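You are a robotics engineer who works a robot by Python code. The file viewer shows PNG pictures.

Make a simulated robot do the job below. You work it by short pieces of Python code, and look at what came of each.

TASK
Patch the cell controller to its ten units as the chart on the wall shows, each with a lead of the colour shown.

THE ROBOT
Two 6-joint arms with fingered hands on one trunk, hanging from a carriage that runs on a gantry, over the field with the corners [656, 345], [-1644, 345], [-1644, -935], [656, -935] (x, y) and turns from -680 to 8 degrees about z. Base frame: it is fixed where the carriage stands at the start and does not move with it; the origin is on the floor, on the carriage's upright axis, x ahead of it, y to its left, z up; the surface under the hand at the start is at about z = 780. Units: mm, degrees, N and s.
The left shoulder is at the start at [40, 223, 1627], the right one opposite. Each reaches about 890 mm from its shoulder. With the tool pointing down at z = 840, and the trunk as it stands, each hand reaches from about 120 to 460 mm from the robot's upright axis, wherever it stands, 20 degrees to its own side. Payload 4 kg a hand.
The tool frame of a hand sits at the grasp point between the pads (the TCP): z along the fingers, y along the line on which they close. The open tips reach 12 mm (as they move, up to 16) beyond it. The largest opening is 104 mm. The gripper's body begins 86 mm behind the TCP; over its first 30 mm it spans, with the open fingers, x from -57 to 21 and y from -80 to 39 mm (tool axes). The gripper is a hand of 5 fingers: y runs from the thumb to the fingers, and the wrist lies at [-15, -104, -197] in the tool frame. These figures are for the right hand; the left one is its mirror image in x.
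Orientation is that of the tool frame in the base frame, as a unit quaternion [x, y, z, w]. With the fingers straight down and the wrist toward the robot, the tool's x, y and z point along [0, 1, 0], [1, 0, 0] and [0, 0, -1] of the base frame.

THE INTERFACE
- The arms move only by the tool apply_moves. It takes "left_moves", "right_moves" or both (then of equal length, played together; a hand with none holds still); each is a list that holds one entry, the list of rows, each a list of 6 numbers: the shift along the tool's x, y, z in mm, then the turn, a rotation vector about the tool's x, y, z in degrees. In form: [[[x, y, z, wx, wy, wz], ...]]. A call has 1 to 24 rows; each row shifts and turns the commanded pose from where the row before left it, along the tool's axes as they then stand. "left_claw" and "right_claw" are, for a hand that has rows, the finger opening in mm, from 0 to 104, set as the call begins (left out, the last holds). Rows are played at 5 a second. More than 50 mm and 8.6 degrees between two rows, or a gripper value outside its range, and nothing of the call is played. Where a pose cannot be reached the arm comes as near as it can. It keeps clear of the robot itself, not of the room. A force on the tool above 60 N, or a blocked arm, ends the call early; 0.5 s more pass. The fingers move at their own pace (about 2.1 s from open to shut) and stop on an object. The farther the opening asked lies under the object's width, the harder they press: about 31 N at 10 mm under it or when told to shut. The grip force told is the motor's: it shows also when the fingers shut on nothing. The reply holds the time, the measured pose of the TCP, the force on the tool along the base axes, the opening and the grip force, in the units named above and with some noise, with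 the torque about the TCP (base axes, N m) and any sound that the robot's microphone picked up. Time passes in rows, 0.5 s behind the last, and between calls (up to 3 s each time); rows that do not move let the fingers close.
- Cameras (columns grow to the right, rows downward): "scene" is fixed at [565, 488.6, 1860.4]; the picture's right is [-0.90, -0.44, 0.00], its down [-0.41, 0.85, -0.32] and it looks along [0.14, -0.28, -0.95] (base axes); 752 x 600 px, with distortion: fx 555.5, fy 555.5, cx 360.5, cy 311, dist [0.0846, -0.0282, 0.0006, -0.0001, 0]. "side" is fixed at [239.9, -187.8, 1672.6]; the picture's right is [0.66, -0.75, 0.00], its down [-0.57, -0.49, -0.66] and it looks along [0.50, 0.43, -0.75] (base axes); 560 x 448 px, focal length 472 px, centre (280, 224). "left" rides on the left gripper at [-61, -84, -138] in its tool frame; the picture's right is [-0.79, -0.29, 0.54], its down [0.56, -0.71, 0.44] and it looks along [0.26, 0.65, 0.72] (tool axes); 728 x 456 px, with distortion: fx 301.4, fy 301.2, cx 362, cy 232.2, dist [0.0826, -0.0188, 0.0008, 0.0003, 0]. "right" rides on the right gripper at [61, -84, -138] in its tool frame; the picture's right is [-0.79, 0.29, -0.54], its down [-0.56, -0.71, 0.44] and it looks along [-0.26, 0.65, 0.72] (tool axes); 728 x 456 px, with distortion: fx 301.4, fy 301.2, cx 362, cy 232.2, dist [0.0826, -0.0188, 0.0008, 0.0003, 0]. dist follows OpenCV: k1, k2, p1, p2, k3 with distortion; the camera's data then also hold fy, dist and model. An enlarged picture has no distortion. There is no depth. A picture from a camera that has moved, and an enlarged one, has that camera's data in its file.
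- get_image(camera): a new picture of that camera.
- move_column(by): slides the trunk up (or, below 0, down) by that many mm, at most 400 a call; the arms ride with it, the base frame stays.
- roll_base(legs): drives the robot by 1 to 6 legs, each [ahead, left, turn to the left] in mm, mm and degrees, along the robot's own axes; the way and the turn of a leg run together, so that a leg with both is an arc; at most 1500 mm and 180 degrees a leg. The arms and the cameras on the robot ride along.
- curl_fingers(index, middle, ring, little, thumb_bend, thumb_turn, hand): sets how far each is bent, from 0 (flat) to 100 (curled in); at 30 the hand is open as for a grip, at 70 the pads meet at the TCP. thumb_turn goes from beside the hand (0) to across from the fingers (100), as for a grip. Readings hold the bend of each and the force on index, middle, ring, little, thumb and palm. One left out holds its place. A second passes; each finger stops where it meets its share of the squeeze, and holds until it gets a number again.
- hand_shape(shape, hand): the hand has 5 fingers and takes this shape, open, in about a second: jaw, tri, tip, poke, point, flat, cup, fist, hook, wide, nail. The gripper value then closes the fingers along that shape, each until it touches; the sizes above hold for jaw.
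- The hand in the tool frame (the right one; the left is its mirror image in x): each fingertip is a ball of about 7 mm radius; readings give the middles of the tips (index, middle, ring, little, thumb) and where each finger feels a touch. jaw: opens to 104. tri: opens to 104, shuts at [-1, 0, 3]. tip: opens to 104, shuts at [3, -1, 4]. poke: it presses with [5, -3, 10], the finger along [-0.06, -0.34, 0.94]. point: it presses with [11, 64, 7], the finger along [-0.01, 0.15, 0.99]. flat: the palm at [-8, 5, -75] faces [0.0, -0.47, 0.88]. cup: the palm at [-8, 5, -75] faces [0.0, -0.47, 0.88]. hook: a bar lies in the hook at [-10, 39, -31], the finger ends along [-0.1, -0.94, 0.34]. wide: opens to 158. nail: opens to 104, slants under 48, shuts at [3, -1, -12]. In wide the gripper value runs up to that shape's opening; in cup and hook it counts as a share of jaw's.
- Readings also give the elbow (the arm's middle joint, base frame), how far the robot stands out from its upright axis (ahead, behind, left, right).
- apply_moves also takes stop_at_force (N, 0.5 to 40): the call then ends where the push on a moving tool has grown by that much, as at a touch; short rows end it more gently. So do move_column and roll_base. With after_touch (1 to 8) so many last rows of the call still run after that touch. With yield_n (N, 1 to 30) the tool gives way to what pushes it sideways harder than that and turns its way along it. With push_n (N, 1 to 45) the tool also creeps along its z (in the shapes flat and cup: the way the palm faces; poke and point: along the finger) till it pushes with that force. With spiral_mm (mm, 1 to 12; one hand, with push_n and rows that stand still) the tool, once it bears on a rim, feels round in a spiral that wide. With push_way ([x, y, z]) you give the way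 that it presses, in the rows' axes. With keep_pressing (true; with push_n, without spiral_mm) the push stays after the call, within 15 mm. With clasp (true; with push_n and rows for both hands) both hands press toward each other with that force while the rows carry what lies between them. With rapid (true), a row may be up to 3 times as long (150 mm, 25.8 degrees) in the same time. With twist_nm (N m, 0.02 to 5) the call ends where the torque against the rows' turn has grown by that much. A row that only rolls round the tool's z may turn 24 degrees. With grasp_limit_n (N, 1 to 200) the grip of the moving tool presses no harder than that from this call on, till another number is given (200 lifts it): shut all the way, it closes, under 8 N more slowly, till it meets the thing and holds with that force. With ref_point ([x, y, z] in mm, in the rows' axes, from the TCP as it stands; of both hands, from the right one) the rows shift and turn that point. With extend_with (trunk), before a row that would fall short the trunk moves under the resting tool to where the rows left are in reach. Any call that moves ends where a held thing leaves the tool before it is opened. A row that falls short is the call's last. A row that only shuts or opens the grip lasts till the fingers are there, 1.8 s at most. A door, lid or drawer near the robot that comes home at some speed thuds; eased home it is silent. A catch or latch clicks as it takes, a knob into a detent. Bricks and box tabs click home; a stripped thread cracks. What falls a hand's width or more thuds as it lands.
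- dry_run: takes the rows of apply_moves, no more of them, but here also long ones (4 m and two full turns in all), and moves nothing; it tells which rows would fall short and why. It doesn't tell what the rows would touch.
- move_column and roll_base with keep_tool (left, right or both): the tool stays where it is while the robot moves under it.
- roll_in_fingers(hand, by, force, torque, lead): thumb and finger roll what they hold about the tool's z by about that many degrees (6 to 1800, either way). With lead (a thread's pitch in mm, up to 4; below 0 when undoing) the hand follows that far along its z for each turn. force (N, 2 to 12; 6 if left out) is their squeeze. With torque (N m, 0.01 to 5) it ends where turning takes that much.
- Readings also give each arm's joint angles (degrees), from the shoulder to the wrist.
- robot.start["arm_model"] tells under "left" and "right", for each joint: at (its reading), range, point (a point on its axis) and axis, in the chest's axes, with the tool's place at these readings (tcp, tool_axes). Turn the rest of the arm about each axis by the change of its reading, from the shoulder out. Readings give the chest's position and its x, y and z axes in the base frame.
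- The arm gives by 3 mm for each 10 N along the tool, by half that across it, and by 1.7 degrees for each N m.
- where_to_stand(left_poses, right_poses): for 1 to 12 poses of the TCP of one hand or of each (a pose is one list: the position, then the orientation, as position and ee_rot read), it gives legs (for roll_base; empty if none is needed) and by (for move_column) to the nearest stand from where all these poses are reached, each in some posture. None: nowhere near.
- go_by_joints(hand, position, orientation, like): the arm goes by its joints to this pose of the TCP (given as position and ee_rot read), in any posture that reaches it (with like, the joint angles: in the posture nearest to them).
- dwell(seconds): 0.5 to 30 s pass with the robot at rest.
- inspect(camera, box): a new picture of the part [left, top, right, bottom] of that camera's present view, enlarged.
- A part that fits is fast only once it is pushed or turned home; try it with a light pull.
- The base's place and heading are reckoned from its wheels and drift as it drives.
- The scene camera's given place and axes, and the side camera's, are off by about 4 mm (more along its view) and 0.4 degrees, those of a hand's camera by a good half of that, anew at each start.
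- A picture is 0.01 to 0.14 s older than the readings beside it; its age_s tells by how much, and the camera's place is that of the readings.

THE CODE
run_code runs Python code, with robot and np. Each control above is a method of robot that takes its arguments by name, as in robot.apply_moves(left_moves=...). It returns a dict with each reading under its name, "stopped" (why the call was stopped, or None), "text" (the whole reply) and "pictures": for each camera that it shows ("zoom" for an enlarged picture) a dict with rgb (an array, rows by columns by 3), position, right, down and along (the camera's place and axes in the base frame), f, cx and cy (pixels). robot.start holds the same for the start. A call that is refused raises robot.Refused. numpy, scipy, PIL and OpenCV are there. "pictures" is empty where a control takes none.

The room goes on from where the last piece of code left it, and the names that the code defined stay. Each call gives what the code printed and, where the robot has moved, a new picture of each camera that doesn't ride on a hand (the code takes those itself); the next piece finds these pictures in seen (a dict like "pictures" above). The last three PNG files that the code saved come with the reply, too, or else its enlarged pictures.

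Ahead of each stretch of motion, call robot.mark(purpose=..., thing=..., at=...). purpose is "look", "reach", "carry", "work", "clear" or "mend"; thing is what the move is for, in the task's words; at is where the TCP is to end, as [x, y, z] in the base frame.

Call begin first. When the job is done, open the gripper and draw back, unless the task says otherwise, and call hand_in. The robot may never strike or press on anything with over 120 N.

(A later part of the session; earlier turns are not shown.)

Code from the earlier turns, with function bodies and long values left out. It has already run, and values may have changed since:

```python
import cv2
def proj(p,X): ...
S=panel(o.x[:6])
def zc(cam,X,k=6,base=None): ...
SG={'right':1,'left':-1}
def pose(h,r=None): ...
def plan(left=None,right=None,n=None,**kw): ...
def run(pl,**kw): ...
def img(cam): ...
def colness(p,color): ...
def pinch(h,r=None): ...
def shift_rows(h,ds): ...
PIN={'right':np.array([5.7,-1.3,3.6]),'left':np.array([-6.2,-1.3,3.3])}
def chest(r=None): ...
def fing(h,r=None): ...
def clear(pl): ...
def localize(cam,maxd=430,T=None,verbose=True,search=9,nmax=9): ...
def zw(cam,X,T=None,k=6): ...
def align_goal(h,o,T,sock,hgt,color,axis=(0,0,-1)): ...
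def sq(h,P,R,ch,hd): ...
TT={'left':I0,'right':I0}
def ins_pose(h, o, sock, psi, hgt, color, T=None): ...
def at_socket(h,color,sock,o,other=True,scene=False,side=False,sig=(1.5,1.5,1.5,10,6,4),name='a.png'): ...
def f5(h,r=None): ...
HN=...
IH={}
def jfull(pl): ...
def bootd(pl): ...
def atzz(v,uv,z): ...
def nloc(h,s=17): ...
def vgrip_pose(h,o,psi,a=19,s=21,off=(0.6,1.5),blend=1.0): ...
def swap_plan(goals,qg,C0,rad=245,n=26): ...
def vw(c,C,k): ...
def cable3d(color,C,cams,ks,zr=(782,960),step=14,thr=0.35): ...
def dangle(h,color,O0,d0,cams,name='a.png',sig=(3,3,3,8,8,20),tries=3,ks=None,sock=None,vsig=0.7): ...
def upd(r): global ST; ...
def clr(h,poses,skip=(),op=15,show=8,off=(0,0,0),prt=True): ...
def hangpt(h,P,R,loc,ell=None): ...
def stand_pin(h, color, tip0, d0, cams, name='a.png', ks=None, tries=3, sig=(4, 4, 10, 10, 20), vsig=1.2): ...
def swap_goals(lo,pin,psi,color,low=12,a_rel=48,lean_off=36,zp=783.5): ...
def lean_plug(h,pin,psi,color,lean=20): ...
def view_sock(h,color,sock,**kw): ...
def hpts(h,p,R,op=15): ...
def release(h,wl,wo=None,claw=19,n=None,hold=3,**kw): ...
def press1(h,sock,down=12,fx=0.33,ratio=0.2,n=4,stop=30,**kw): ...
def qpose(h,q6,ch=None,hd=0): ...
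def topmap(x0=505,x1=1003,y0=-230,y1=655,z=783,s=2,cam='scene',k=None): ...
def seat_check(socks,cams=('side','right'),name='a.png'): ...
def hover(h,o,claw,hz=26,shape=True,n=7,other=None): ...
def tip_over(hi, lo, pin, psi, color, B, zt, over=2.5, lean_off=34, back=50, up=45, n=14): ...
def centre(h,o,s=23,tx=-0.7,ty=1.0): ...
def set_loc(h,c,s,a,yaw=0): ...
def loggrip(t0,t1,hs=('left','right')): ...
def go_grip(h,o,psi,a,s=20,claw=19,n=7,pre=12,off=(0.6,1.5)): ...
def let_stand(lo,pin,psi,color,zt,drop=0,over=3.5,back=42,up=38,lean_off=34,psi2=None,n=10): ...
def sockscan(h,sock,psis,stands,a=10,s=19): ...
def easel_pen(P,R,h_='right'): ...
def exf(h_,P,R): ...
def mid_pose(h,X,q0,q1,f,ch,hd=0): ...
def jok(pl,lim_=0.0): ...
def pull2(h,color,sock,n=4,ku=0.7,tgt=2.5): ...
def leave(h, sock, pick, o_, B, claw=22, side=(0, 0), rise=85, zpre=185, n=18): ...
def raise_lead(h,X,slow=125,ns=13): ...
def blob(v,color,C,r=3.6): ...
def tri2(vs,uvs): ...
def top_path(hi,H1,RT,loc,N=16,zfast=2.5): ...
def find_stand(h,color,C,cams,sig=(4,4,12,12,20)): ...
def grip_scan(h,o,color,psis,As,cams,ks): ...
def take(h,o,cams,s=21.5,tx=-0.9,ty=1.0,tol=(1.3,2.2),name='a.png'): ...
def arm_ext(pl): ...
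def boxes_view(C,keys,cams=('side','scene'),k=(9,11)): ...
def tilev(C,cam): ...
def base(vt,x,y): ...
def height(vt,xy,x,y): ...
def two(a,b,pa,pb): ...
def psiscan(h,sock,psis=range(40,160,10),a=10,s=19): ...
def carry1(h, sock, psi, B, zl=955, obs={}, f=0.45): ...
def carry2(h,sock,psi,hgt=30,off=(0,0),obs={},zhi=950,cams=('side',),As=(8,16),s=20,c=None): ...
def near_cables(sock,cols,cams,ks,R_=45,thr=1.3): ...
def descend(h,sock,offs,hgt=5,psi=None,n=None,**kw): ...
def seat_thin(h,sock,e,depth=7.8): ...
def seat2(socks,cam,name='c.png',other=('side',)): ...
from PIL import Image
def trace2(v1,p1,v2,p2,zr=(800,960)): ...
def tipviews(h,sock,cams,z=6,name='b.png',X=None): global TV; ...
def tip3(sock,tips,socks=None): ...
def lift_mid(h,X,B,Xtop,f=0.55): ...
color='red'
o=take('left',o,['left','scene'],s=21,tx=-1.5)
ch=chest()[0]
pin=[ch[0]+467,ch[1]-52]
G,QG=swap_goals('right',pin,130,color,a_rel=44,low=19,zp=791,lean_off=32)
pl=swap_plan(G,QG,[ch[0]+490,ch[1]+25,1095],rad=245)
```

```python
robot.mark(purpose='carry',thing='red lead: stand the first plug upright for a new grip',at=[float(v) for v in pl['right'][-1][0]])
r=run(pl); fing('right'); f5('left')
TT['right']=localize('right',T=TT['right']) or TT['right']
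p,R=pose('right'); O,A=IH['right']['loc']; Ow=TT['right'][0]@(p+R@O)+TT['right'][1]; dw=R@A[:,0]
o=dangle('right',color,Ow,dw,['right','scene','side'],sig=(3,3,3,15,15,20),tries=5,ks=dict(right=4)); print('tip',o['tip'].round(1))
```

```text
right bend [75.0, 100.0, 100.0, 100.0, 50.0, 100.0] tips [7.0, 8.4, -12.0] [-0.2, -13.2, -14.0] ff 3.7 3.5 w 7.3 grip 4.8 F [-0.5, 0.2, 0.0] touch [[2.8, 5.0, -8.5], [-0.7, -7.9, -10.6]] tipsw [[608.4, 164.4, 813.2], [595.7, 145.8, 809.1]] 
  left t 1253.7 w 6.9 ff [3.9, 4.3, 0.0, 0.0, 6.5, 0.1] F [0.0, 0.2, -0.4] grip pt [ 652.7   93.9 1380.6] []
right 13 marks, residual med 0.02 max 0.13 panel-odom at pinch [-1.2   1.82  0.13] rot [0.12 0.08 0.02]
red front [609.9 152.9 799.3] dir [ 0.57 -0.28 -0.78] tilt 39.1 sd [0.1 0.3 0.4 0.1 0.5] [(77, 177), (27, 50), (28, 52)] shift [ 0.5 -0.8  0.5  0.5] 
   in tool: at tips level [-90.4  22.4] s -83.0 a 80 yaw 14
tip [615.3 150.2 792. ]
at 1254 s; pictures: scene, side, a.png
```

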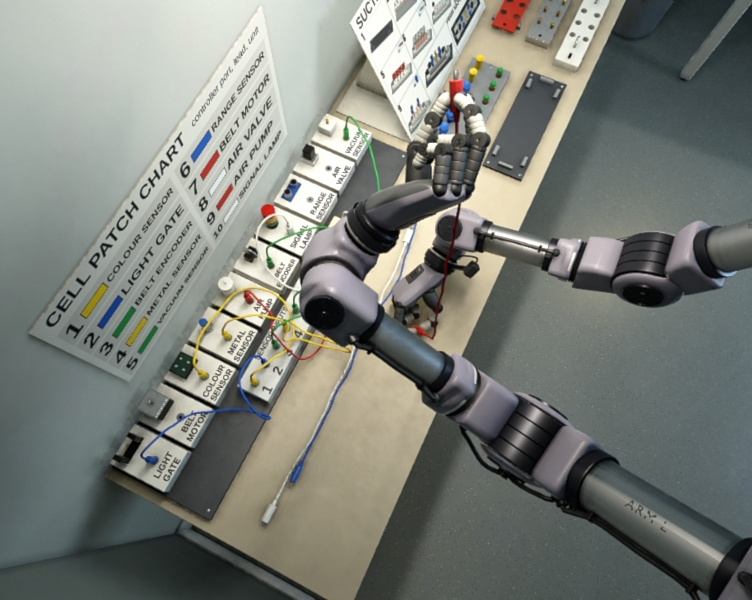

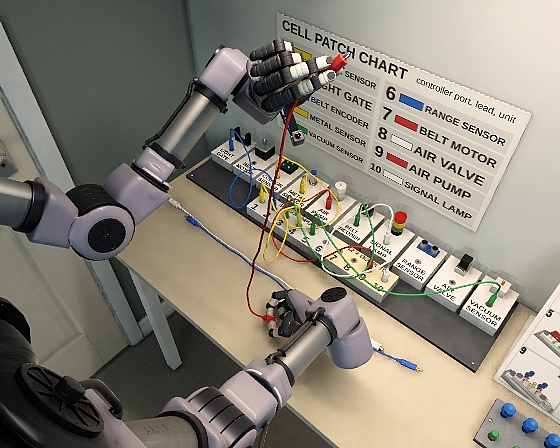

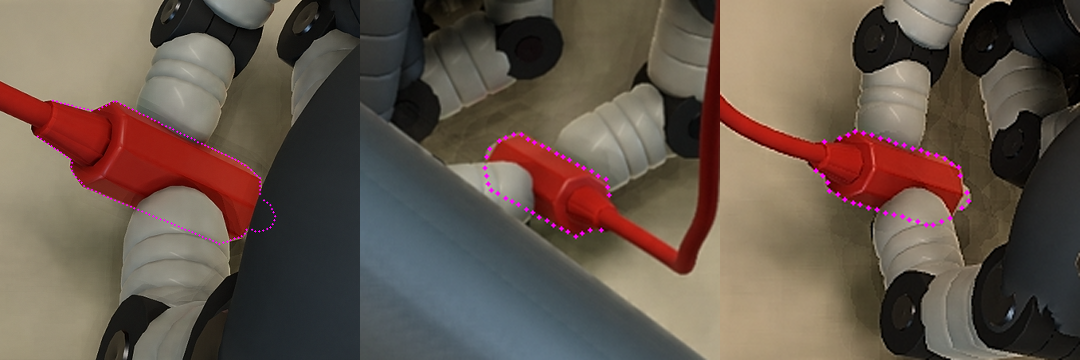

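```python
pin=o['tip'][:2].copy()+[-6,3]
robot.mark(purpose='carry',thing='red lead: stand the first plug upright for a new grip',at=[float(pin[0]),float(pin[1]),815.])
oo=let_stand('right',pin,130,color,1375,drop=5,psi2=122)
print(hangpt('left',pinch('left'),pose('left')[1],IH['left']['loc']).round(1))
TT['right']=localize('right',T=TT['right']) or TT['right']
X=find_stand('right',color,np.r_[pin,805],['side','right'])
o=stand_pin('right',color,X[:2],[-0.05,0.1,-1],['right','side'],sig=(5,5,16,16,20),tries=5)
```

```text
right bend [75.0, 100.0, 100.0, 100.0, 50.0, 100.0] tips [7.0, 8.4, -12.0] [-0.2, -13.2, -14.0] ff 4.2 3.9 w 6.6 grip 4.7 F [0.7, -0.3, 0.8] touch [[2.9, 4.2, -8.6], [-0.8, -7.7, -10.5]] tipsw [[607.6, 163.3, 807.7], [594.9, 144.7, 803.6]] 
  right 10 rows; end q [ 13.  -3.  78.  40. -70. -29.] j2 margin 7.6 err 0.0 min|q6| 70 max joint step 3 row max 13 mm 2.5 deg
  left 10 rows; end q [  36.  -15.   87.  125.  -89. -145.] j2 margin 2.9 err 0.0 min|q6| 89 max joint step 0 row max 2 mm 0.0 deg
   right clear: table/lPIP 6 @0
  left t 1259.9 w 6.9 ff [3.9, 4.2, 0.1, 0.0, 6.4, 0.1] F [0.0, 0.3, -0.1] grip pt [ 643.3  102.2 1384.9] []
[ 626.9  125.2 1374.2]
right 9 marks, residual med 0.03 max 0.06 panel-odom at pinch [-0.43  0.75 -0.29] rot [0.07 0.12 0.04]
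blob [582.5 164.  807.4] res 0.7
red pin at [587.2 175.  780.3] dir [ 0.16  0.36 -0.92] tilt 23 sd [0.  0.3 0.2 0.3] [(73, 88), (30, 40)] shift [-0.   1.   0.2]
   in tool: at tips level [ 82.8 -37.8] s 85.4 a 14 yaw 17
at 1261 s; pictures: scene, side, a.png
```

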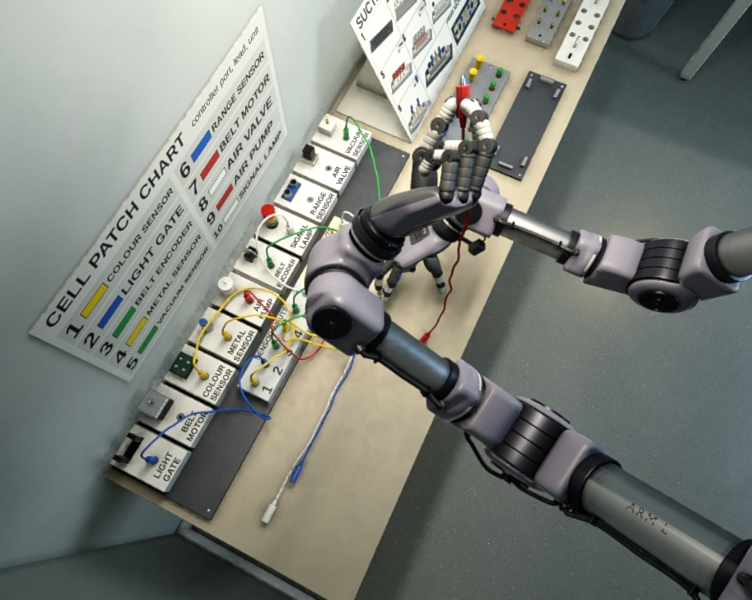

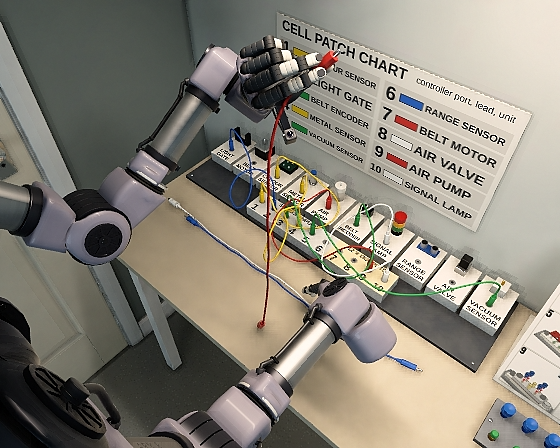

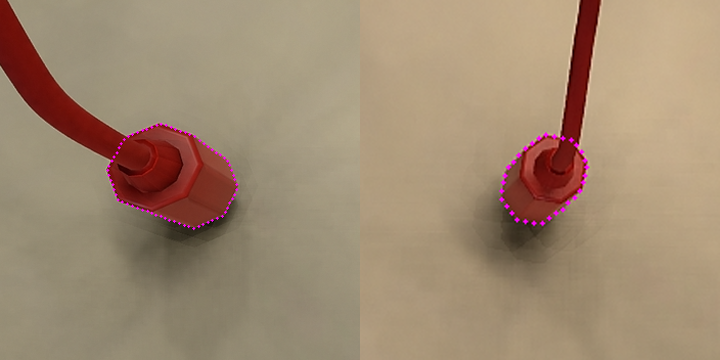

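```python
for lean_dir in (100,125):
    q_=lean_plug('right',o['tip'][:2],lean_dir,color,lean=16)
    for psi_ in (125,135,145):
        P,R,u=vgrip_pose('right',q_,psi_,a=13,s=20); print(lean_dir,psi_,sq('right',P,R,*chest()))
Bt=o['tip']-o['A'][:,0]*49.5
Y,_=cable3d(color,Bt+[0,0,90],['side','right','scene'],[3,1,4],zr=(815,1100),step=22,thr=0.8); print(Y[np.argsort(Y[:,2])][:,:3].round(0).astype(int).tolist())
```

```text
100 125 [  2 -11  84  38 -64 -37] e0 j0
100 135 [  6  -9  81  43 -69 -46] e0 j2
100 145 [ 10  -8  76  47 -75 -55] e0 j4
125 125 [  6 -12  81  33 -69 -32] e0 j-1
125 135 [ 10 -10  76  39 -74 -41] e0 j1
125 145 [ 14  -9  71  43 -78 -50] e0 j3
[[768, 297, 815], [577, 161, 815], [574, 146, 867], [814, 115, 885], [574, 142, 898], [573, 138, 930], [692, 132, 943], [575, 137, 952], [577, 136, 977], [577, 135, 1000], [672, 80, 1022], [576, 135, 1023], [580, 137, 1038], [583, 138, 1054], [583, 137, 1074], [592, 91, 1080], [588, 102, 1082], [585, 112, 1088], [584, 139, 1091], [584, 124, 1097]]
at 1263 s; pictures: 7757_zoom.png, 7760_zoom.png
```

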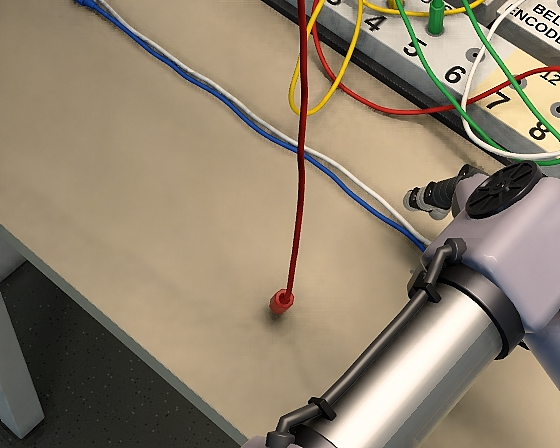

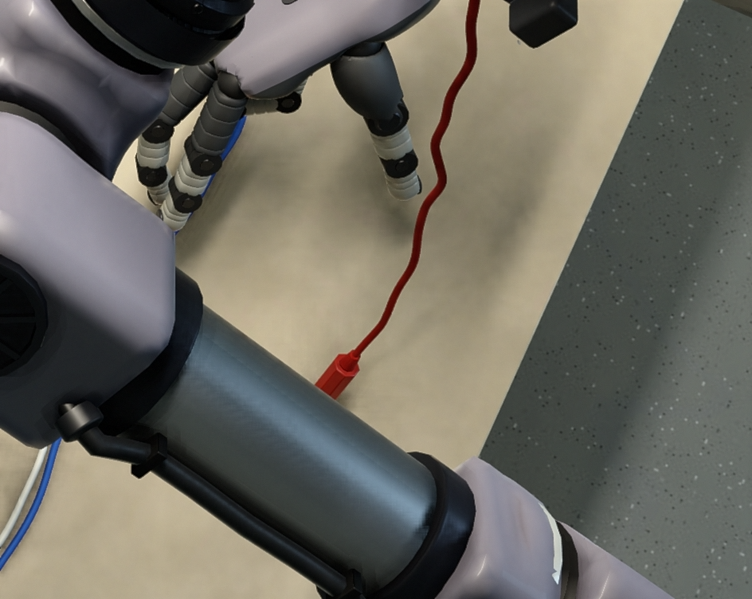

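```python
robot.mark(purpose='carry',thing='red lead: stand the first plug upright for a new grip',at=[float(v) for v in pose('left')[0]+[30,12,3]])
r=upd(robot.apply_moves(left_moves=shift_rows('left',[np.array([30,12,3.0])*w_ for w_ in (.12,.25,.26,.25,.12)]))); f5('left')
o=stand_pin('right',color,o['tip'][:2],[0,0.3,-0.95],['right','side'],sig=(2,2,10,10,20),tries=4)
grip_scan('right',o,color,[130,140,148],[10,13,16],['side','right','scene'],[4,1.5,5])
```

```text
left t 1264.9 w 6.9 ff [3.9, 4.3, 0.1, 0.1, 6.5, 0.0] F [0.0, -0.7, 0.3] grip pt [ 672.7  114.5 1387.1] []
red pin at [587.5 174.8 780.3] dir [-0.07  0.26 -0.96] tilt 16 sd [0.1 0.3 0.3 0.3] [(64, 84), (33, 43)] shift [-0.   0.9 -0.2]
   in tool: at tips level [ 80.7 -13.8] s 80.6 a 13 yaw 3
cable [[591, 162, 828], [590, 158, 840], [591, 154, 859], [593, 154, 872], [595, 153, 885], [596, 153, 898], [597, 150, 914], [598, 149, 928], [599, 149, 940], [601, 149, 951], [604, 149, 964], [614, 148, 1083]]
130  | a10 palm(21,10) j-0 e0 table/ttip 24 | a13 palm(26,10) j1 e0 table/ttip 24 | a16 palm(31,10) j2 e0 table/ttip 24
140  | a10 palm(20,11) j2 e0 table/ttip 23 | a13 palm(25,11) j3 e0 table/ttip 23 | a16 palm(30,11) j4 e0 table/ttip 23
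148  | a10 palm(19,12) j3 e0 table/ttip 22 | a13 palm(24,12) j4 e0 table/ttip 22 | a16 palm(29,12) j4 e0 table/ttip 23
at 1267 s; pictures: scene, side, a.png
```

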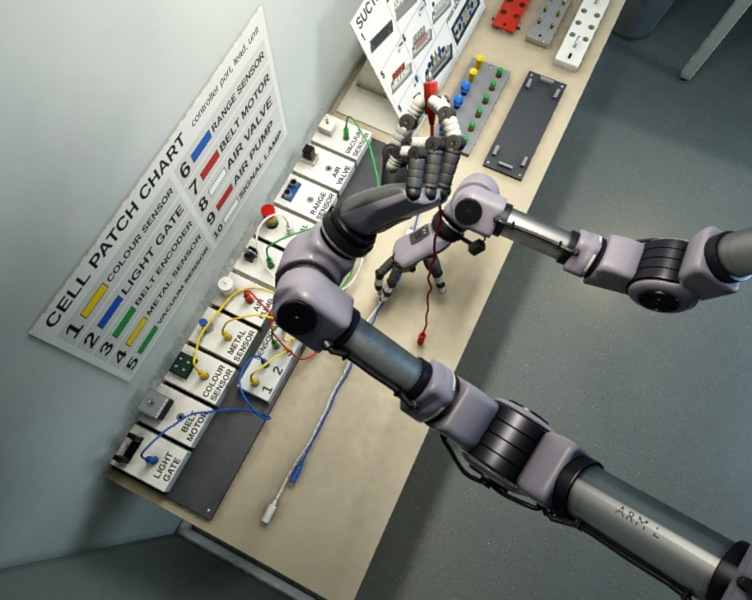

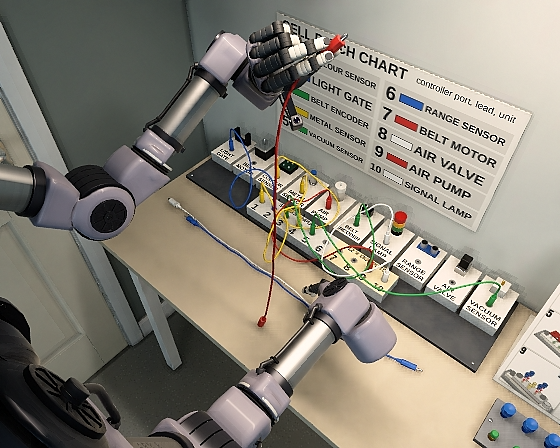

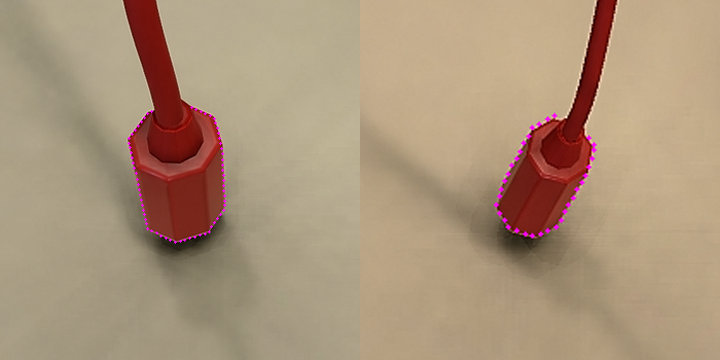

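```python
r=go_grip('right',o,140,11,s=20.5,claw=21,n=10,pre=16,off=(-0.5,1.5))
TT['right']=localize('right',T=TT['right']) or TT['right']
o=stand_pin('right',color,o['tip'][:2],o['A'][:,0],['right','scene'],sig=(2,2,7,7,20))
```

```text
right 10 rows; end q [  7. -10.  79.  42. -72. -50.] j2 margin 1.9 err 0.0 min|q6| 71 max joint step 3 row max 13 mm 2.5 deg
   right clear: >12
  right t 1269.9 w 21.3 ff [0.0, 0.0, 0.0, 0.0, 0.0, 0.0] F [-0.1, 0.8, -0.2] grip pt [588.8 167.2 810.6] []
right only 2 marks
red pin at [588.5 173.  780.1] dir [-0.04  0.27 -0.96] tilt 16 sd [0.3 0.3 0.4 0.3] [(57, 101), (24, 47)] shift [-0.2  0.8  1.1]
   in tool: at tips level [-5.5 -2.1] s 20.4 a 12 yaw -0
at 1270 s; pictures: scene, side, a.png
```

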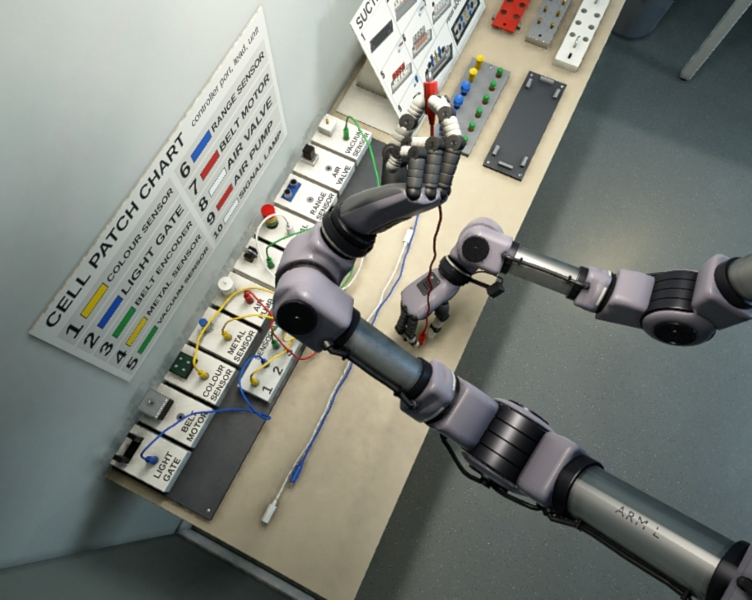

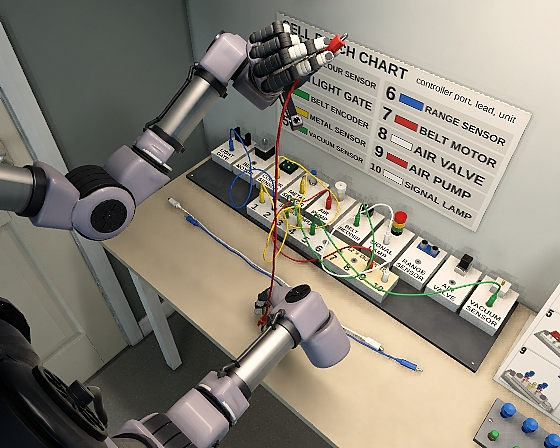

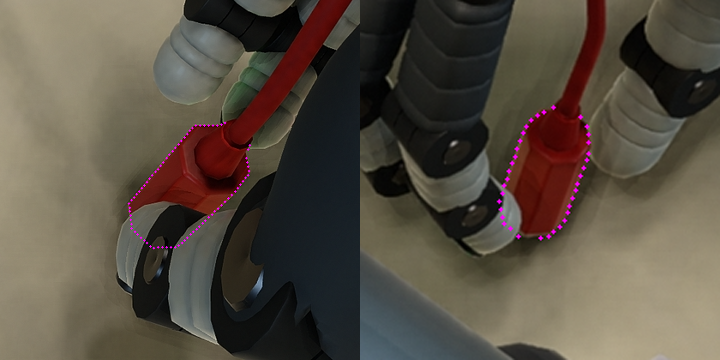

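```python
o['c']=np.array([-4.9,-1.6,3.5]); o=take('right',o,['right','scene'],s=20.7,tx=-2)
```

```text
shift in tool [-2.8 -2.6 -0.3]
red pin at [588.6 174.5 780.4] dir [-0.05  0.28 -0.96] tilt 17 sd [0.3 0.3 0.4 0.3] [(56, 99), (22, 49)] shift [ 0.1  1.3 -0.1]
   in tool: at tips level [-2.3  1.8] s 19.8 a 11 yaw -0
  right t 1272.2 w 7.4 ff [4.9, 2.4, 0.0, 0.0, 6.7, 0.1] F [0.8, -1.1, -0.4] grip pt [588.8 164.  808.4] []
   tips [[5.6, 10.4, 3.9], [-10.8, 8.1, 3.4], [-0.1, -11.0, 3.8]] touch [[3.9, 6.0, 3.6], [-6.1, 4.6, 6.4], [-0.9, -5.9, 3.2]] tq [0.02, 0.01, 0.02]
red pin at [587.  174.5 780.5] dir [-0.09  0.28 -0.96] tilt 17 sd [0.3 0.3 0.4 0.4] [(35, 102), (24, 48)] shift [ 0.2  0.8 -0.2]
   in tool: at tips level [-2.2  1.5] s 20.0 a 9 yaw -2
at 1272 s; pictures: scene, side, a.png
```

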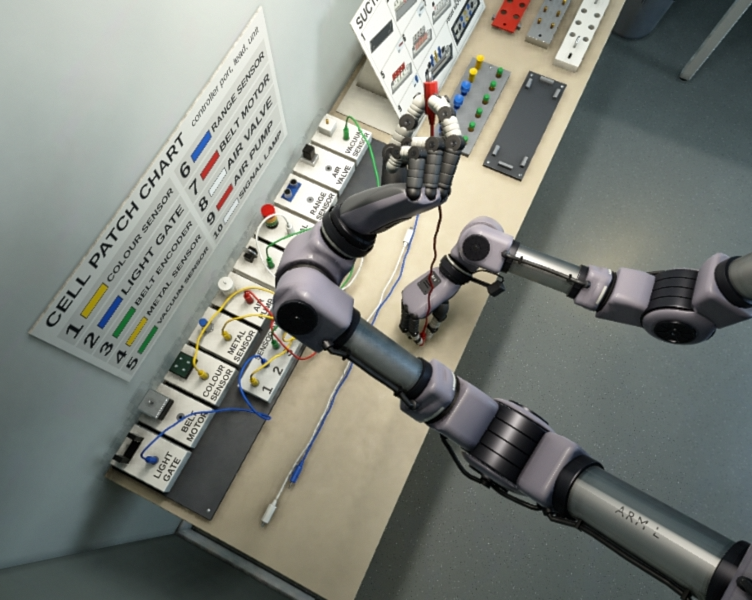

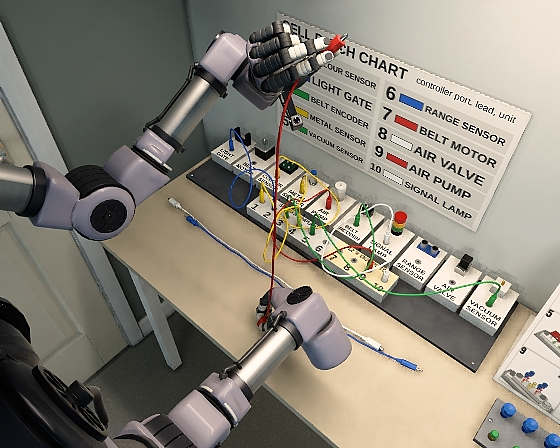

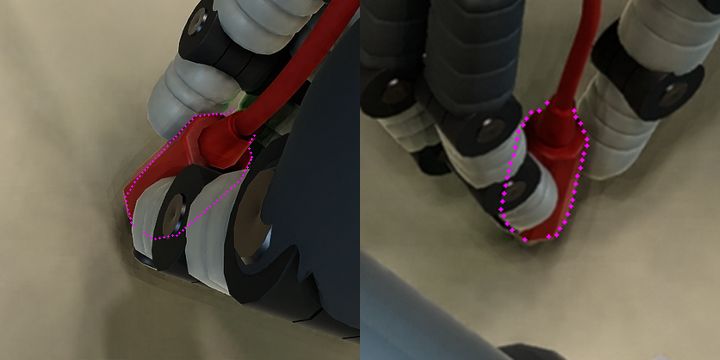

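```python
set_loc('right',(-1.8,1.2),20,10,yaw=-2); HOLD={'left','right'}; h='right'; sock='p7'
psiscan('right','p7',range(100,160,10),a=10,s=19)
b=zc('side',S['p7']+[0,0,30],6); Image.fromarray(b['rgb']).save('b.png')
G,QG=carry1('right',sock,130,(225,225),obs=dict(zmin=985),zl=965)
a=zc('scene',S['p7']+[0,0,30],6); Image.fromarray(a['rgb']).save('a.png')
```

```text
right p7  100:p9/lDIP 21 110:p9/lDIP 24 120:p9/lDIP 30 130:p9/lDIP 37 140:BELT ENCODER/lPIP 43 150:BELT ENCODER/lPIP 35
right p7 [826. 153. 883.] [ 29 -10  64  24 -66 -39] e0 j5 seated [ 31  -9  53  27 -58 -44] e0 j7
observer left [  1.  -9. 107.  33. -39. -60.] pinch [800. 364. 985.] cam [ 630.  373. 1021.] wrist [ 662.  431. 1064.] uv [668. 157.] dist 350 pin dir [ 0.79  0.41 -0.45] cost 1.3
  left 9 rows; end q [  11.   15.  135.   86.  -67. -108.] j2 margin 8.7 err 0.0 min|q6| 67 max joint step 10 row max 26 mm 7.4 deg
  right 9 rows; end q [  2.  -9. 111.  33. -70. -44.] j2 margin 2.0 err 0.0 min|q6| 70 max joint step 6 row max 28 mm 5.3 deg
  left lowest 1179 lowest over panel 9999 max x 763 y 111..513
  right lowest 816 lowest over panel 9999 max x 697 y -78..186
  hands apart 235; pinch distance max 556
  boot to boot [529, 486, 446, 407, 371, 339, 324, 327, 332]
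  after drive [726. 130. 965.] [ 710.  300. 1255.]
  left t 1274.6 w 6.9 ff [3.9, 3.9, 0.0, 0.0, 6.3, 0.0] F [0.2, 0.3, -0.1] grip pt [ 636.2  270.5 1263.2] []
  right t 1274.6 w 7.4 ff [5.2, 2.4, 0.0, 0.1, 6.5, 0.0] F [0.4, 0.2, 0.5] grip pt [656.7  94.6 965.5] []
  left t 1275.9 w 6.9 ff [3.8, 3.9, 0.0, 0.0, 6.3, 0.0] F [-0.3, 0.0, 0.2] grip pt [ 714.   302.  1264.3] []
  right t 1275.9 w 7.4 ff [5.3, 2.6, 0.1, 0.0, 6.7, 0.0] F [0.1, 0.8, 0.6] grip pt [734.7 126.5 965.7] []
at 1276 s; pictures: scene, side, b.png, a.png
```

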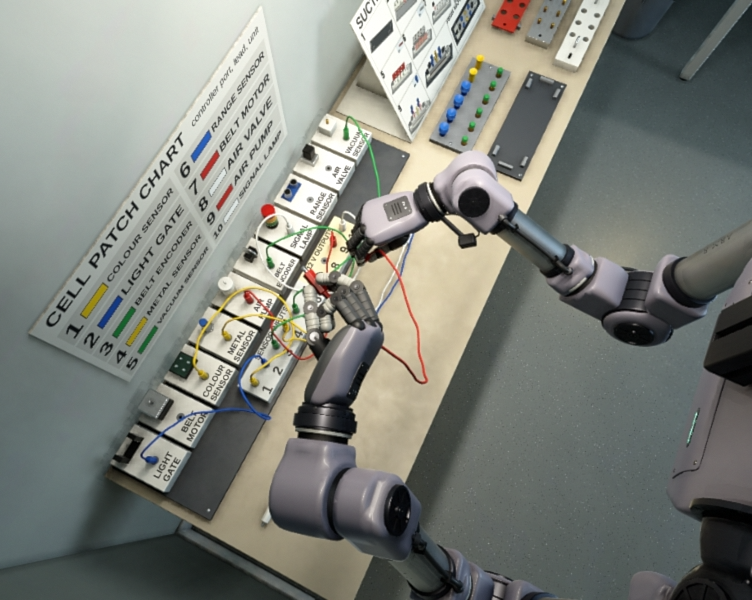

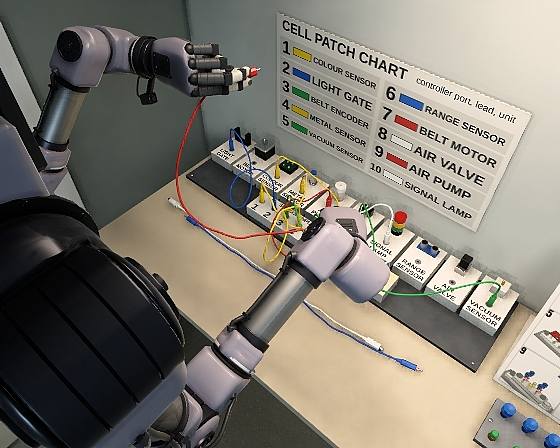

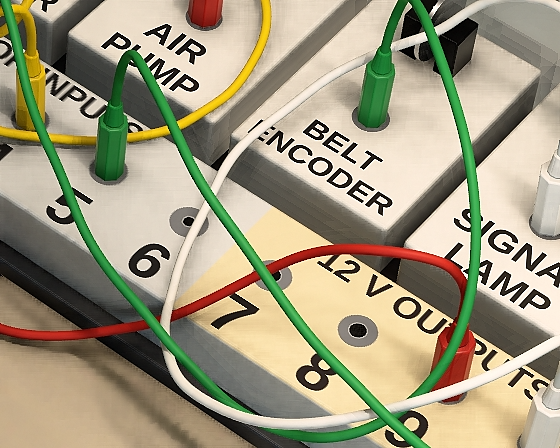

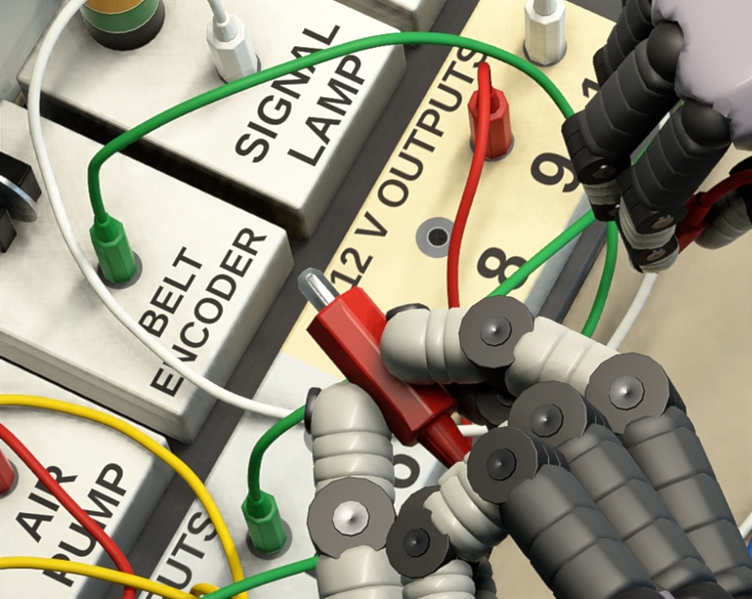

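```python
for h_ in SG: TT[h_]=localize(h_,T=TT[h_]) or TT[h_]
c=vw('right',S['p7']+[0,0,25],2.2); Image.fromarray(c['rgb']).save('c.png')
def trace_auto(col,v1,v2,sock,R_=60,zr=(822,930),step=16,thr=0.5):
    m=(colness(v1,col)>0.5).astype(np.uint8); D=cv2.distanceTransform(m,cv2.DIST_L2,3); ys,xs=np.nonzero((D>=cv2.dilate(D,np.ones((3,3)))-0.3)&(D>1.2)); pts=[]
    for x,y in zip(xs,ys):
        if all((x-a_)**2+(y-b_)**2>step**2 for a_,b_ in pts): pts.append((x,y))
    ms=[cv2.GaussianBlur(colness(v,col).astype(np.float32),(0,0),1.5) for v in v2]; zs=np.arange(zr[0],zr[1],1.0); out=[]
    for u in pts:
        a_,b_=atzz(v1,np.array(u,float),zs[0]),atzz(v1,np.array(u,float),zs[-1]); X=a_+np.outer((zs-zs[0])/(zs[-1]-zs[0]),b_-a_); sc=0
        for v,mm in zip(v2,ms):
            uv=proj(v,X); sc=sc+cv2.remap(mm,uv[:,0].astype(np.float32)[None],uv[:,1].astype(np.float32)[None],cv2.INTER_LINEAR)[0]
        i=sc.argmax()
        if sc[i]>thr and np.linalg.norm(X[i,:2]-S[sock][:2])<R_: out.append(X[i]-np.r_[S[sock][:2],0])
    out=np.array(out); print(col,out[np.argsort(out[:,1])].round(0).astype(int).tolist() if len(out) else None)
for col in ('red','green'): trace_auto(col,b,[c,a],'p7',R_=70)
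```

```text
right 13 marks, residual med 0.03 max 0.08 panel-odom at pinch [0.48 0.22 1.12] rot [-0.    0.08 -0.01]
left only 0 marks
red [[-7, -69, 895], [-11, -65, 897], [-14, -60, 898], [-15, -53, 895], [-18, -49, 895], [-18, -43, 890], [-18, -36, 886], [-18, -29, 879], [-19, -23, 872], [-44, -11, 868], [9, -1, 823], [-20, 9, 822], [-27, 12, 822], [-34, 14, 822], [-52, 24, 822], [-59, 29, 822]]
green [[13, -68, 910], [17, -64, 912], [20, -60, 915], [25, -56, 916], [28, -52, 919], [33, -47, 920], [36, -42, 922], [-57, -36, 897], [44, -35, 920], [-56, -31, 899], [-62, -31, 829], [50, -29, 919], [-54, -25, 901], [55, -23, 919], [-53, -19, 902], [-62, -18, 830], [-49, -13, 901], [-60, -11, 829], [-51, -9, 907], [-62, -6, 833], [-48, -3, 907], [-60, 0, 833], [-50, 1, 914], [-60, 5, 836], [-59, 12, 837], [-56, 18, 837], [-55, 24, 839], [-56, 29, 843], [-31, 32, 913], [-56, 34, 846], [-27, 39, 912], [-56, 39, 850], [8, 42, 837], [6, 44, 845], [3, 46, 855], [1, 49, 864], [-6, 56, 889], [-8, 58, 898], [-11, 61, 906]]
at 1277 s; pictures: c.png
```

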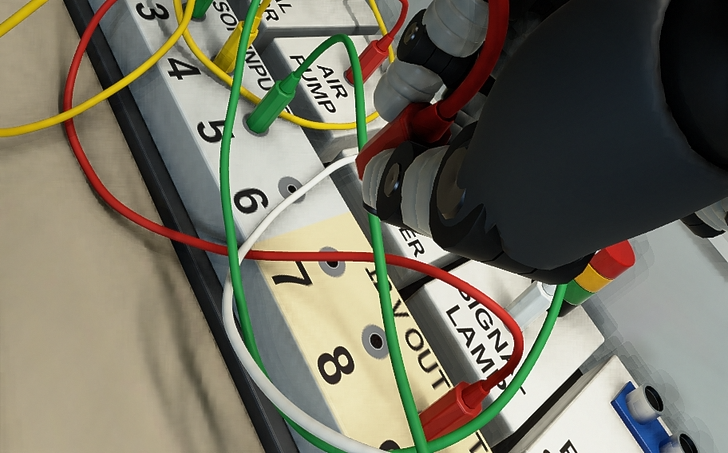

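```python
z0=np.r_[S['p7'][:2],0,0]
print('green5',(trace2(a,[(265,445),(285,420),(305,410),(345,382),(500,292),(540,255),(585,218)],c,[(300,70),(320,45),(345,37),(355,70),(358,130),(368,190),(378,240),(385,300),(395,360),(410,410),(425,452)],zr=(822,930))-z0).round(0).astype(int).tolist())
print('red9',(trace2(a,[(483,130),(470,190),(457,250),(453,305),(460,415)],c,[(485,385),(515,365),(518,335),(490,298),(450,272),(400,260),(330,257),(260,255),(200,245),(140,220),(100,185),(72,140)],zr=(815,930))-z0).round(0).astype(int).tolist())
print('white',(trace2(a,[(150,360),(200,395),(250,410),(300,415),(470,432)],c,[(355,155),(320,175),(285,205),(255,235),(235,270),(228,310),(240,350),(275,400)],zr=(815,930))-z0).round(0).astype(int).tolist())
for psi in (115,130):
    P_,R_=ins_pose('right',IH['right'],'p7',psi,0,color); p_=P_-R_@PIN['right']-[0,0,9.5]; print(psi,[(n,(x-np.r_[S['p7'][:2],0]).round(0).astype(int).tolist()) for n,x in zip(HN,hpts('right',p_,R_,10))][1:15])
```

```text
green5 [[-4, 72, 896, 0], [-7, 64, 904, 0], [-12, 60, 906, 0], [-19, 47, 908, 0], [-48, -1, 907, 0], [-52, -20, 902, 0], [-57, -40, 894, 0]]
red9 [[-15, -52, 897, 0], [-19, -36, 887, 1], [-20, -21, 870, 1], [-24, -9, 854, 1], [-37, 15, 824, 0]]
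white [[65, 43, 824, 21], [43, 47, 826, 0], [26, 44, 824, 0], [10, 39, 827, 0], [-41, 16, 817, 0]]
115 [('itip', [4, 11, 842]), ('ttip', [-14, 2, 842]), ('iDIP', [12, 15, 856]), ('iPIP', [20, 15, 881]), ('tIP', [-17, -8, 861]), ('tMCP', [-31, -20, 890]), ('lPIP', [37, -41, 875]), ('lDIP', [13, -50, 878]), ('rPIP', [32, -20, 869]), ('rDIP', [7, -31, 871]), ('mPIP', [39, 3, 873]), ('mDIP', [28, 2, 852]), ('lMCP', [40, -49, 911]), ('iMCP', [21, 9, 925])]
130 [('itip', [1, 11, 842]), ('ttip', [-14, -2, 842]), ('iDIP', [7, 17, 856]), ('iPIP', [15, 20, 881]), ('tIP', [-15, -12, 861]), ('tMCP', [-25, -28, 890]), ('lPIP', [46, -30, 875]), ('lDIP', [25, -44, 878]), ('rPIP', [36, -11, 869]), ('rDIP', [15, -28, 871]), ('mPIP', [37, 14, 873]), ('mDIP', [26, 9, 852]), ('lMCP', [51, -37, 911]), ('iMCP', [18, 14, 925])]
at 1277 s; pictures: none, as the robot has not moved
```

```python
psi=130
o=carry2('right',sock,psi,hgt=78,off=(18,4),obs=dict(zmin=990),zhi=975,cams=('side',),As=(7,13),s=20)
```

```text
right p7 [825. 153. 930.] [ 28 -11  74  22 -74 -35] e0 j4 seated [ 31  -9  54  27 -58 -44] e0 j7
observer left [  0.  -9. 108.  33. -40. -63.] pinch [800. 364. 990.] cam [ 630.  375. 1023.] wrist [ 662.  431. 1068.] uv [668. 154.] dist 352 pin dir [ 0.81  0.41 -0.43] cost 1.4
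  left 12 rows; end q [  0.  -9. 108.  33. -40. -63.] j2 margin 2.9 err 0.0 min|q6| 40 max joint step 7 row max 27 mm 7.0 deg
  right 12 rows; end q [ 32. -11.  68.  22. -72. -35.] j2 margin 2.0 err 0.0 min|q6| 71 max joint step 5 row max 14 mm 2.7 deg
  left lowest 975 lowest over panel 975 max x 826 y 279..543
  right lowest 922 lowest over panel 922 max x 911 y -45..182
  hands apart 168; pinch distance max 331
   right clear: >12
   left clear: >35
  boot to boot [321, 300, 281, 266, 253, 243, 235, 231, 228, 227, 227, 227]
  left t 1280.1 w 6.6 ff [3.6, 3.9, 0.0, 0.0, 6.2, 0.0] F [-0.9, 0.4, -0.2] grip pt [803.2 369.7 993. ] []
  right t 1280.1 w 7.4 ff [5.2, 2.7, 0.1, 0.0, 6.5, 0.0] F [0.7, 0.2, 0.1] grip pt [849.9 151.4 926.8] []
right 8 marks, residual med 0.03 max 0.08 panel-odom at pinch [ 1.18  0.87 -0.53] rot [0.07 0.08 0.02]
left 10 marks, residual med 0.04 max 0.07 panel-odom at pinch [ 1.08 -0.3   0.9 ] rot [0.04 0.11 0.  ]
right x [2.09 1.13 0.11 9.43 2.2  1.8  0.43 0.24 0.16] sd [0.57 0.51 0.2  1.82 0.3  0.23 0.57 0.63 0.56] [(48, 125), (52, 195), (0, 55)] 
   tip [851.19 156.08 895.13] dir [-0.07  0.06 -1.  ] tilt 5.3 in tool: O [-3.96  0.16 25.5 ] d [-0.08 -0.09  0.99]
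   a=5 yaw -5 tips behind front [23.2 22.1 21.4] tips off axis [ 7.7 -8.7  1.6]
tip - socket [18.98  6.76 73.15]
at 1280 s; pictures: scene, side, a.png
```

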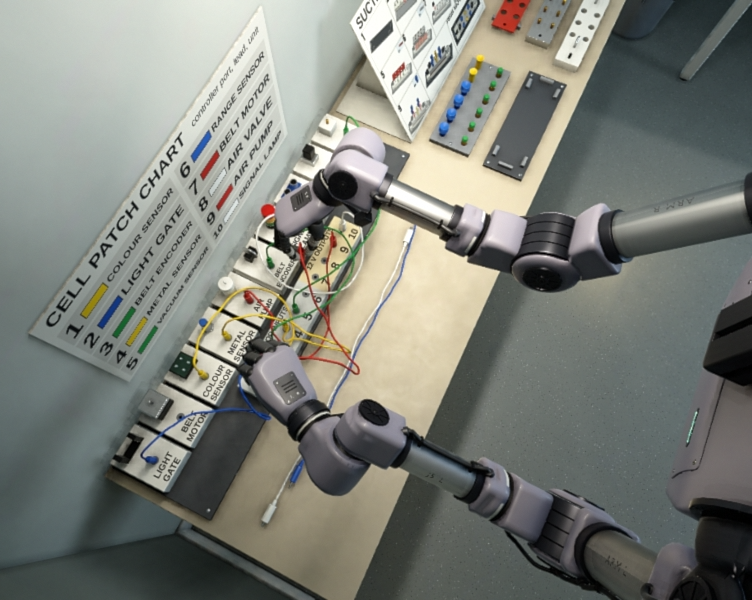

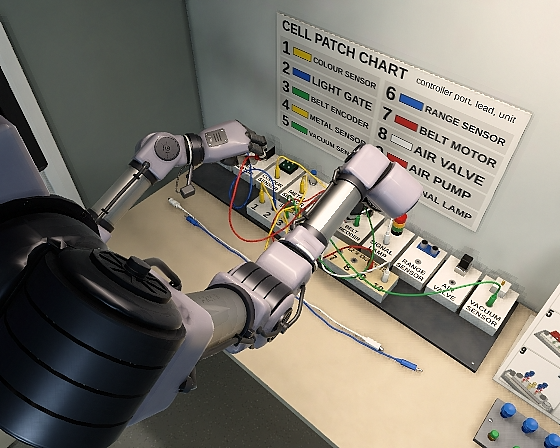

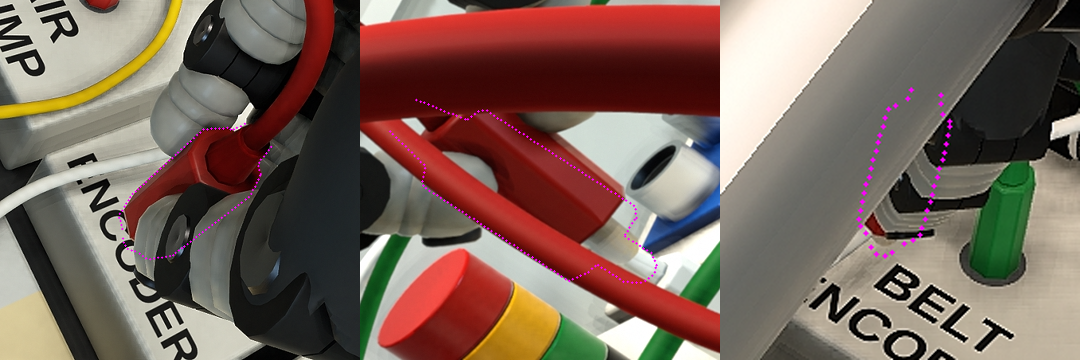

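```python
set_loc('right',(-1.8,1.2),21.5,9,yaw=-3)
o=at_socket('right',color,sock,IH['right'],other=False,scene=True,sig=(1.5,1,1,20,4,3)); o['T']=TT['right']
v=zw('left',o['O'],TT['left'],6); im=v['rgb'].copy()
for X in (o['O'],o['tip'],o['O']-o['A'][:,0]*30,o['O']-o['A'][:,0]*40):
    u=proj(v,X); cv2.circle(im,(int(u[0]),int(u[1])),4,(0,0,255),2)
Image.fromarray(im).save('b.png'); Image.fromarray(img('left')['rgb']).save('c.png')
```

```text
right 6 marks, residual med 0.03 max 0.07 panel-odom at pinch [ 1.08  0.78 -0.47] rot [0.11 0.04 0.05]
right x [ -1.67  -0.2   -0.47 -35.     1.74   5.22  -1.04  -0.62  -0.1 ] sd [0.62 0.45 0.17 1.43 0.26 0.4  0.37 0.47 0.64] [(52, 117), (30, 48)] 
   tip [851.2  155.47 897.24] dir [ 0.03  0.08 -1.  ] tilt 5.1 in tool: O [-3.92  0.82 23.2 ] d [-0.13  0.    0.99]
   pinch 20.3 behind the front; axis - pinch (base) [ 3.4  -2.28 -0.09]
   tip - socket [18.99  6.15 75.27]
at 1280 s; pictures: a.png, b.png, c.png
```

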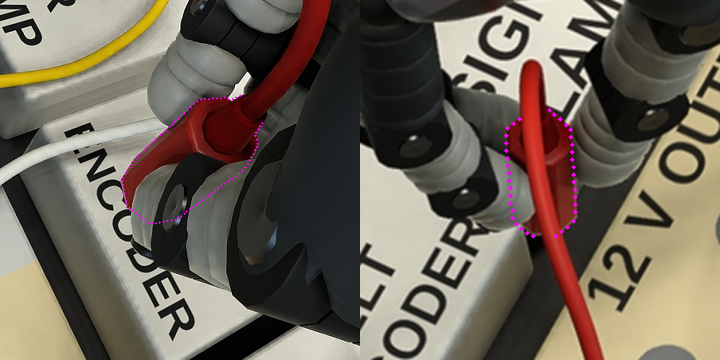

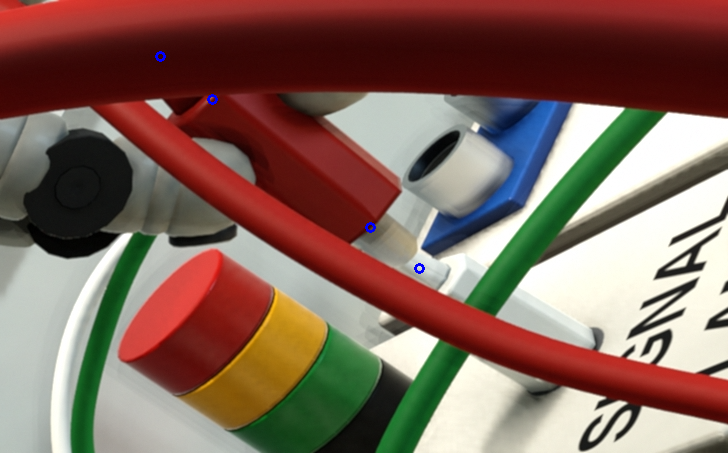

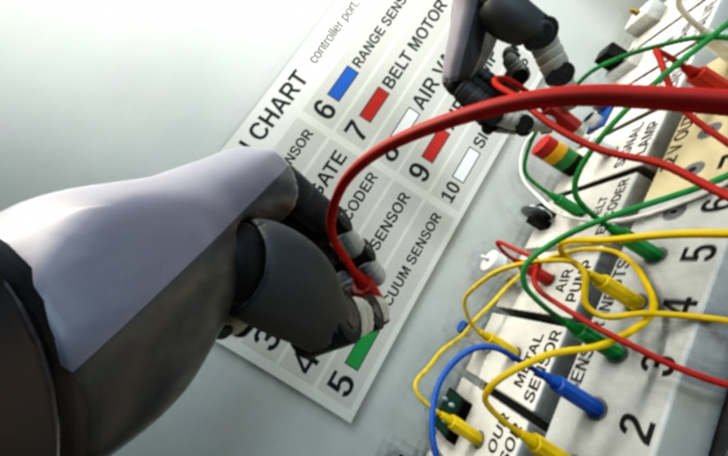

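```python
O,A=o['loc']; tipl=O+A[:,0]*9.5; d=np.array([-0.125,-0.05,0.99]); d/=np.linalg.norm(d); y=A[:,1]-d*(A[:,1]@d); y/=np.linalg.norm(y)
o['loc']=(tipl+[0,-0.4,0.5]-d*9.5,np.stack([d,y,np.cross(d,y)],1)); IH['right']=o
P_,R_=align_goal('right',o,o['T'],sock,6,color)
pl=plan(right=[(P_+[18,4,24],R_),(P_+[10,2,5],R_),(P_,R_)],n=10); jfull(pl); clr('right',pl['right'],op=10,show=14)
robot.mark(purpose='carry',thing='red plug to p7',at=[float(v) for v in P_])
if jok(pl):
    r=run(pl); f5('right'); print('tracking',(pinch('right')-P_).round(1))
    IH['right']=at_socket('right',color,sock,o,scene=True,sig=(1,1,1,5,3,2))
    tipviews('right',sock,['right','left','side','scene'],z=4,X=IH['right']['tip']+[0,0,2.5])
```

```text
right 10 rows; end q [ 28. -11.  62.  21. -62. -40.] j2 margin 4.3 err 0.0 min|q6| 62 max joint step 1 row max 9 mm 0.6 deg
   right clear: >14
  right t 1282.4 w 7.2 ff [5.3, 2.7, 0.1, 0.1, 6.4, 0.0] F [-0.3, 0.6, -0.4] grip pt [829.7 147.3 858.5] []
tracking [-0.1  1.1  0.4]
right 9 marks, residual med 0.05 max 0.09 panel-odom at pinch [-0.29  0.33 -0.88] rot [ 0.04  0.08 -0.  ]
left 9 marks, residual med 0.04 max 0.08 panel-odom at pinch [ 0.7  -0.    0.61] rot [ 0.05  0.11 -0.02]
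right x [-2.1  -1.09 -0.66  0.68 -2.12  2.03 -0.87 -0.14  0.83] sd [0.48 0.21 0.3  1.31 0.28 0.26 0.37 0.43 0.47] [(33, 119), (43, 205), (17, 45)] 
   tip [830.17 149.68 830.94] dir [ 0.05  0.03 -1.  ] tilt 3.2 in tool: O [-3.92  0.62 21.55] d [-0.14  0.    0.99]
   pinch 18.7 behind the front; axis - pinch (base) [ 3.34 -2.39  0.08]
   tip - socket [-2.04  0.36  8.96]
at 1282 s; pictures: scene, side, a.png, b.png
```

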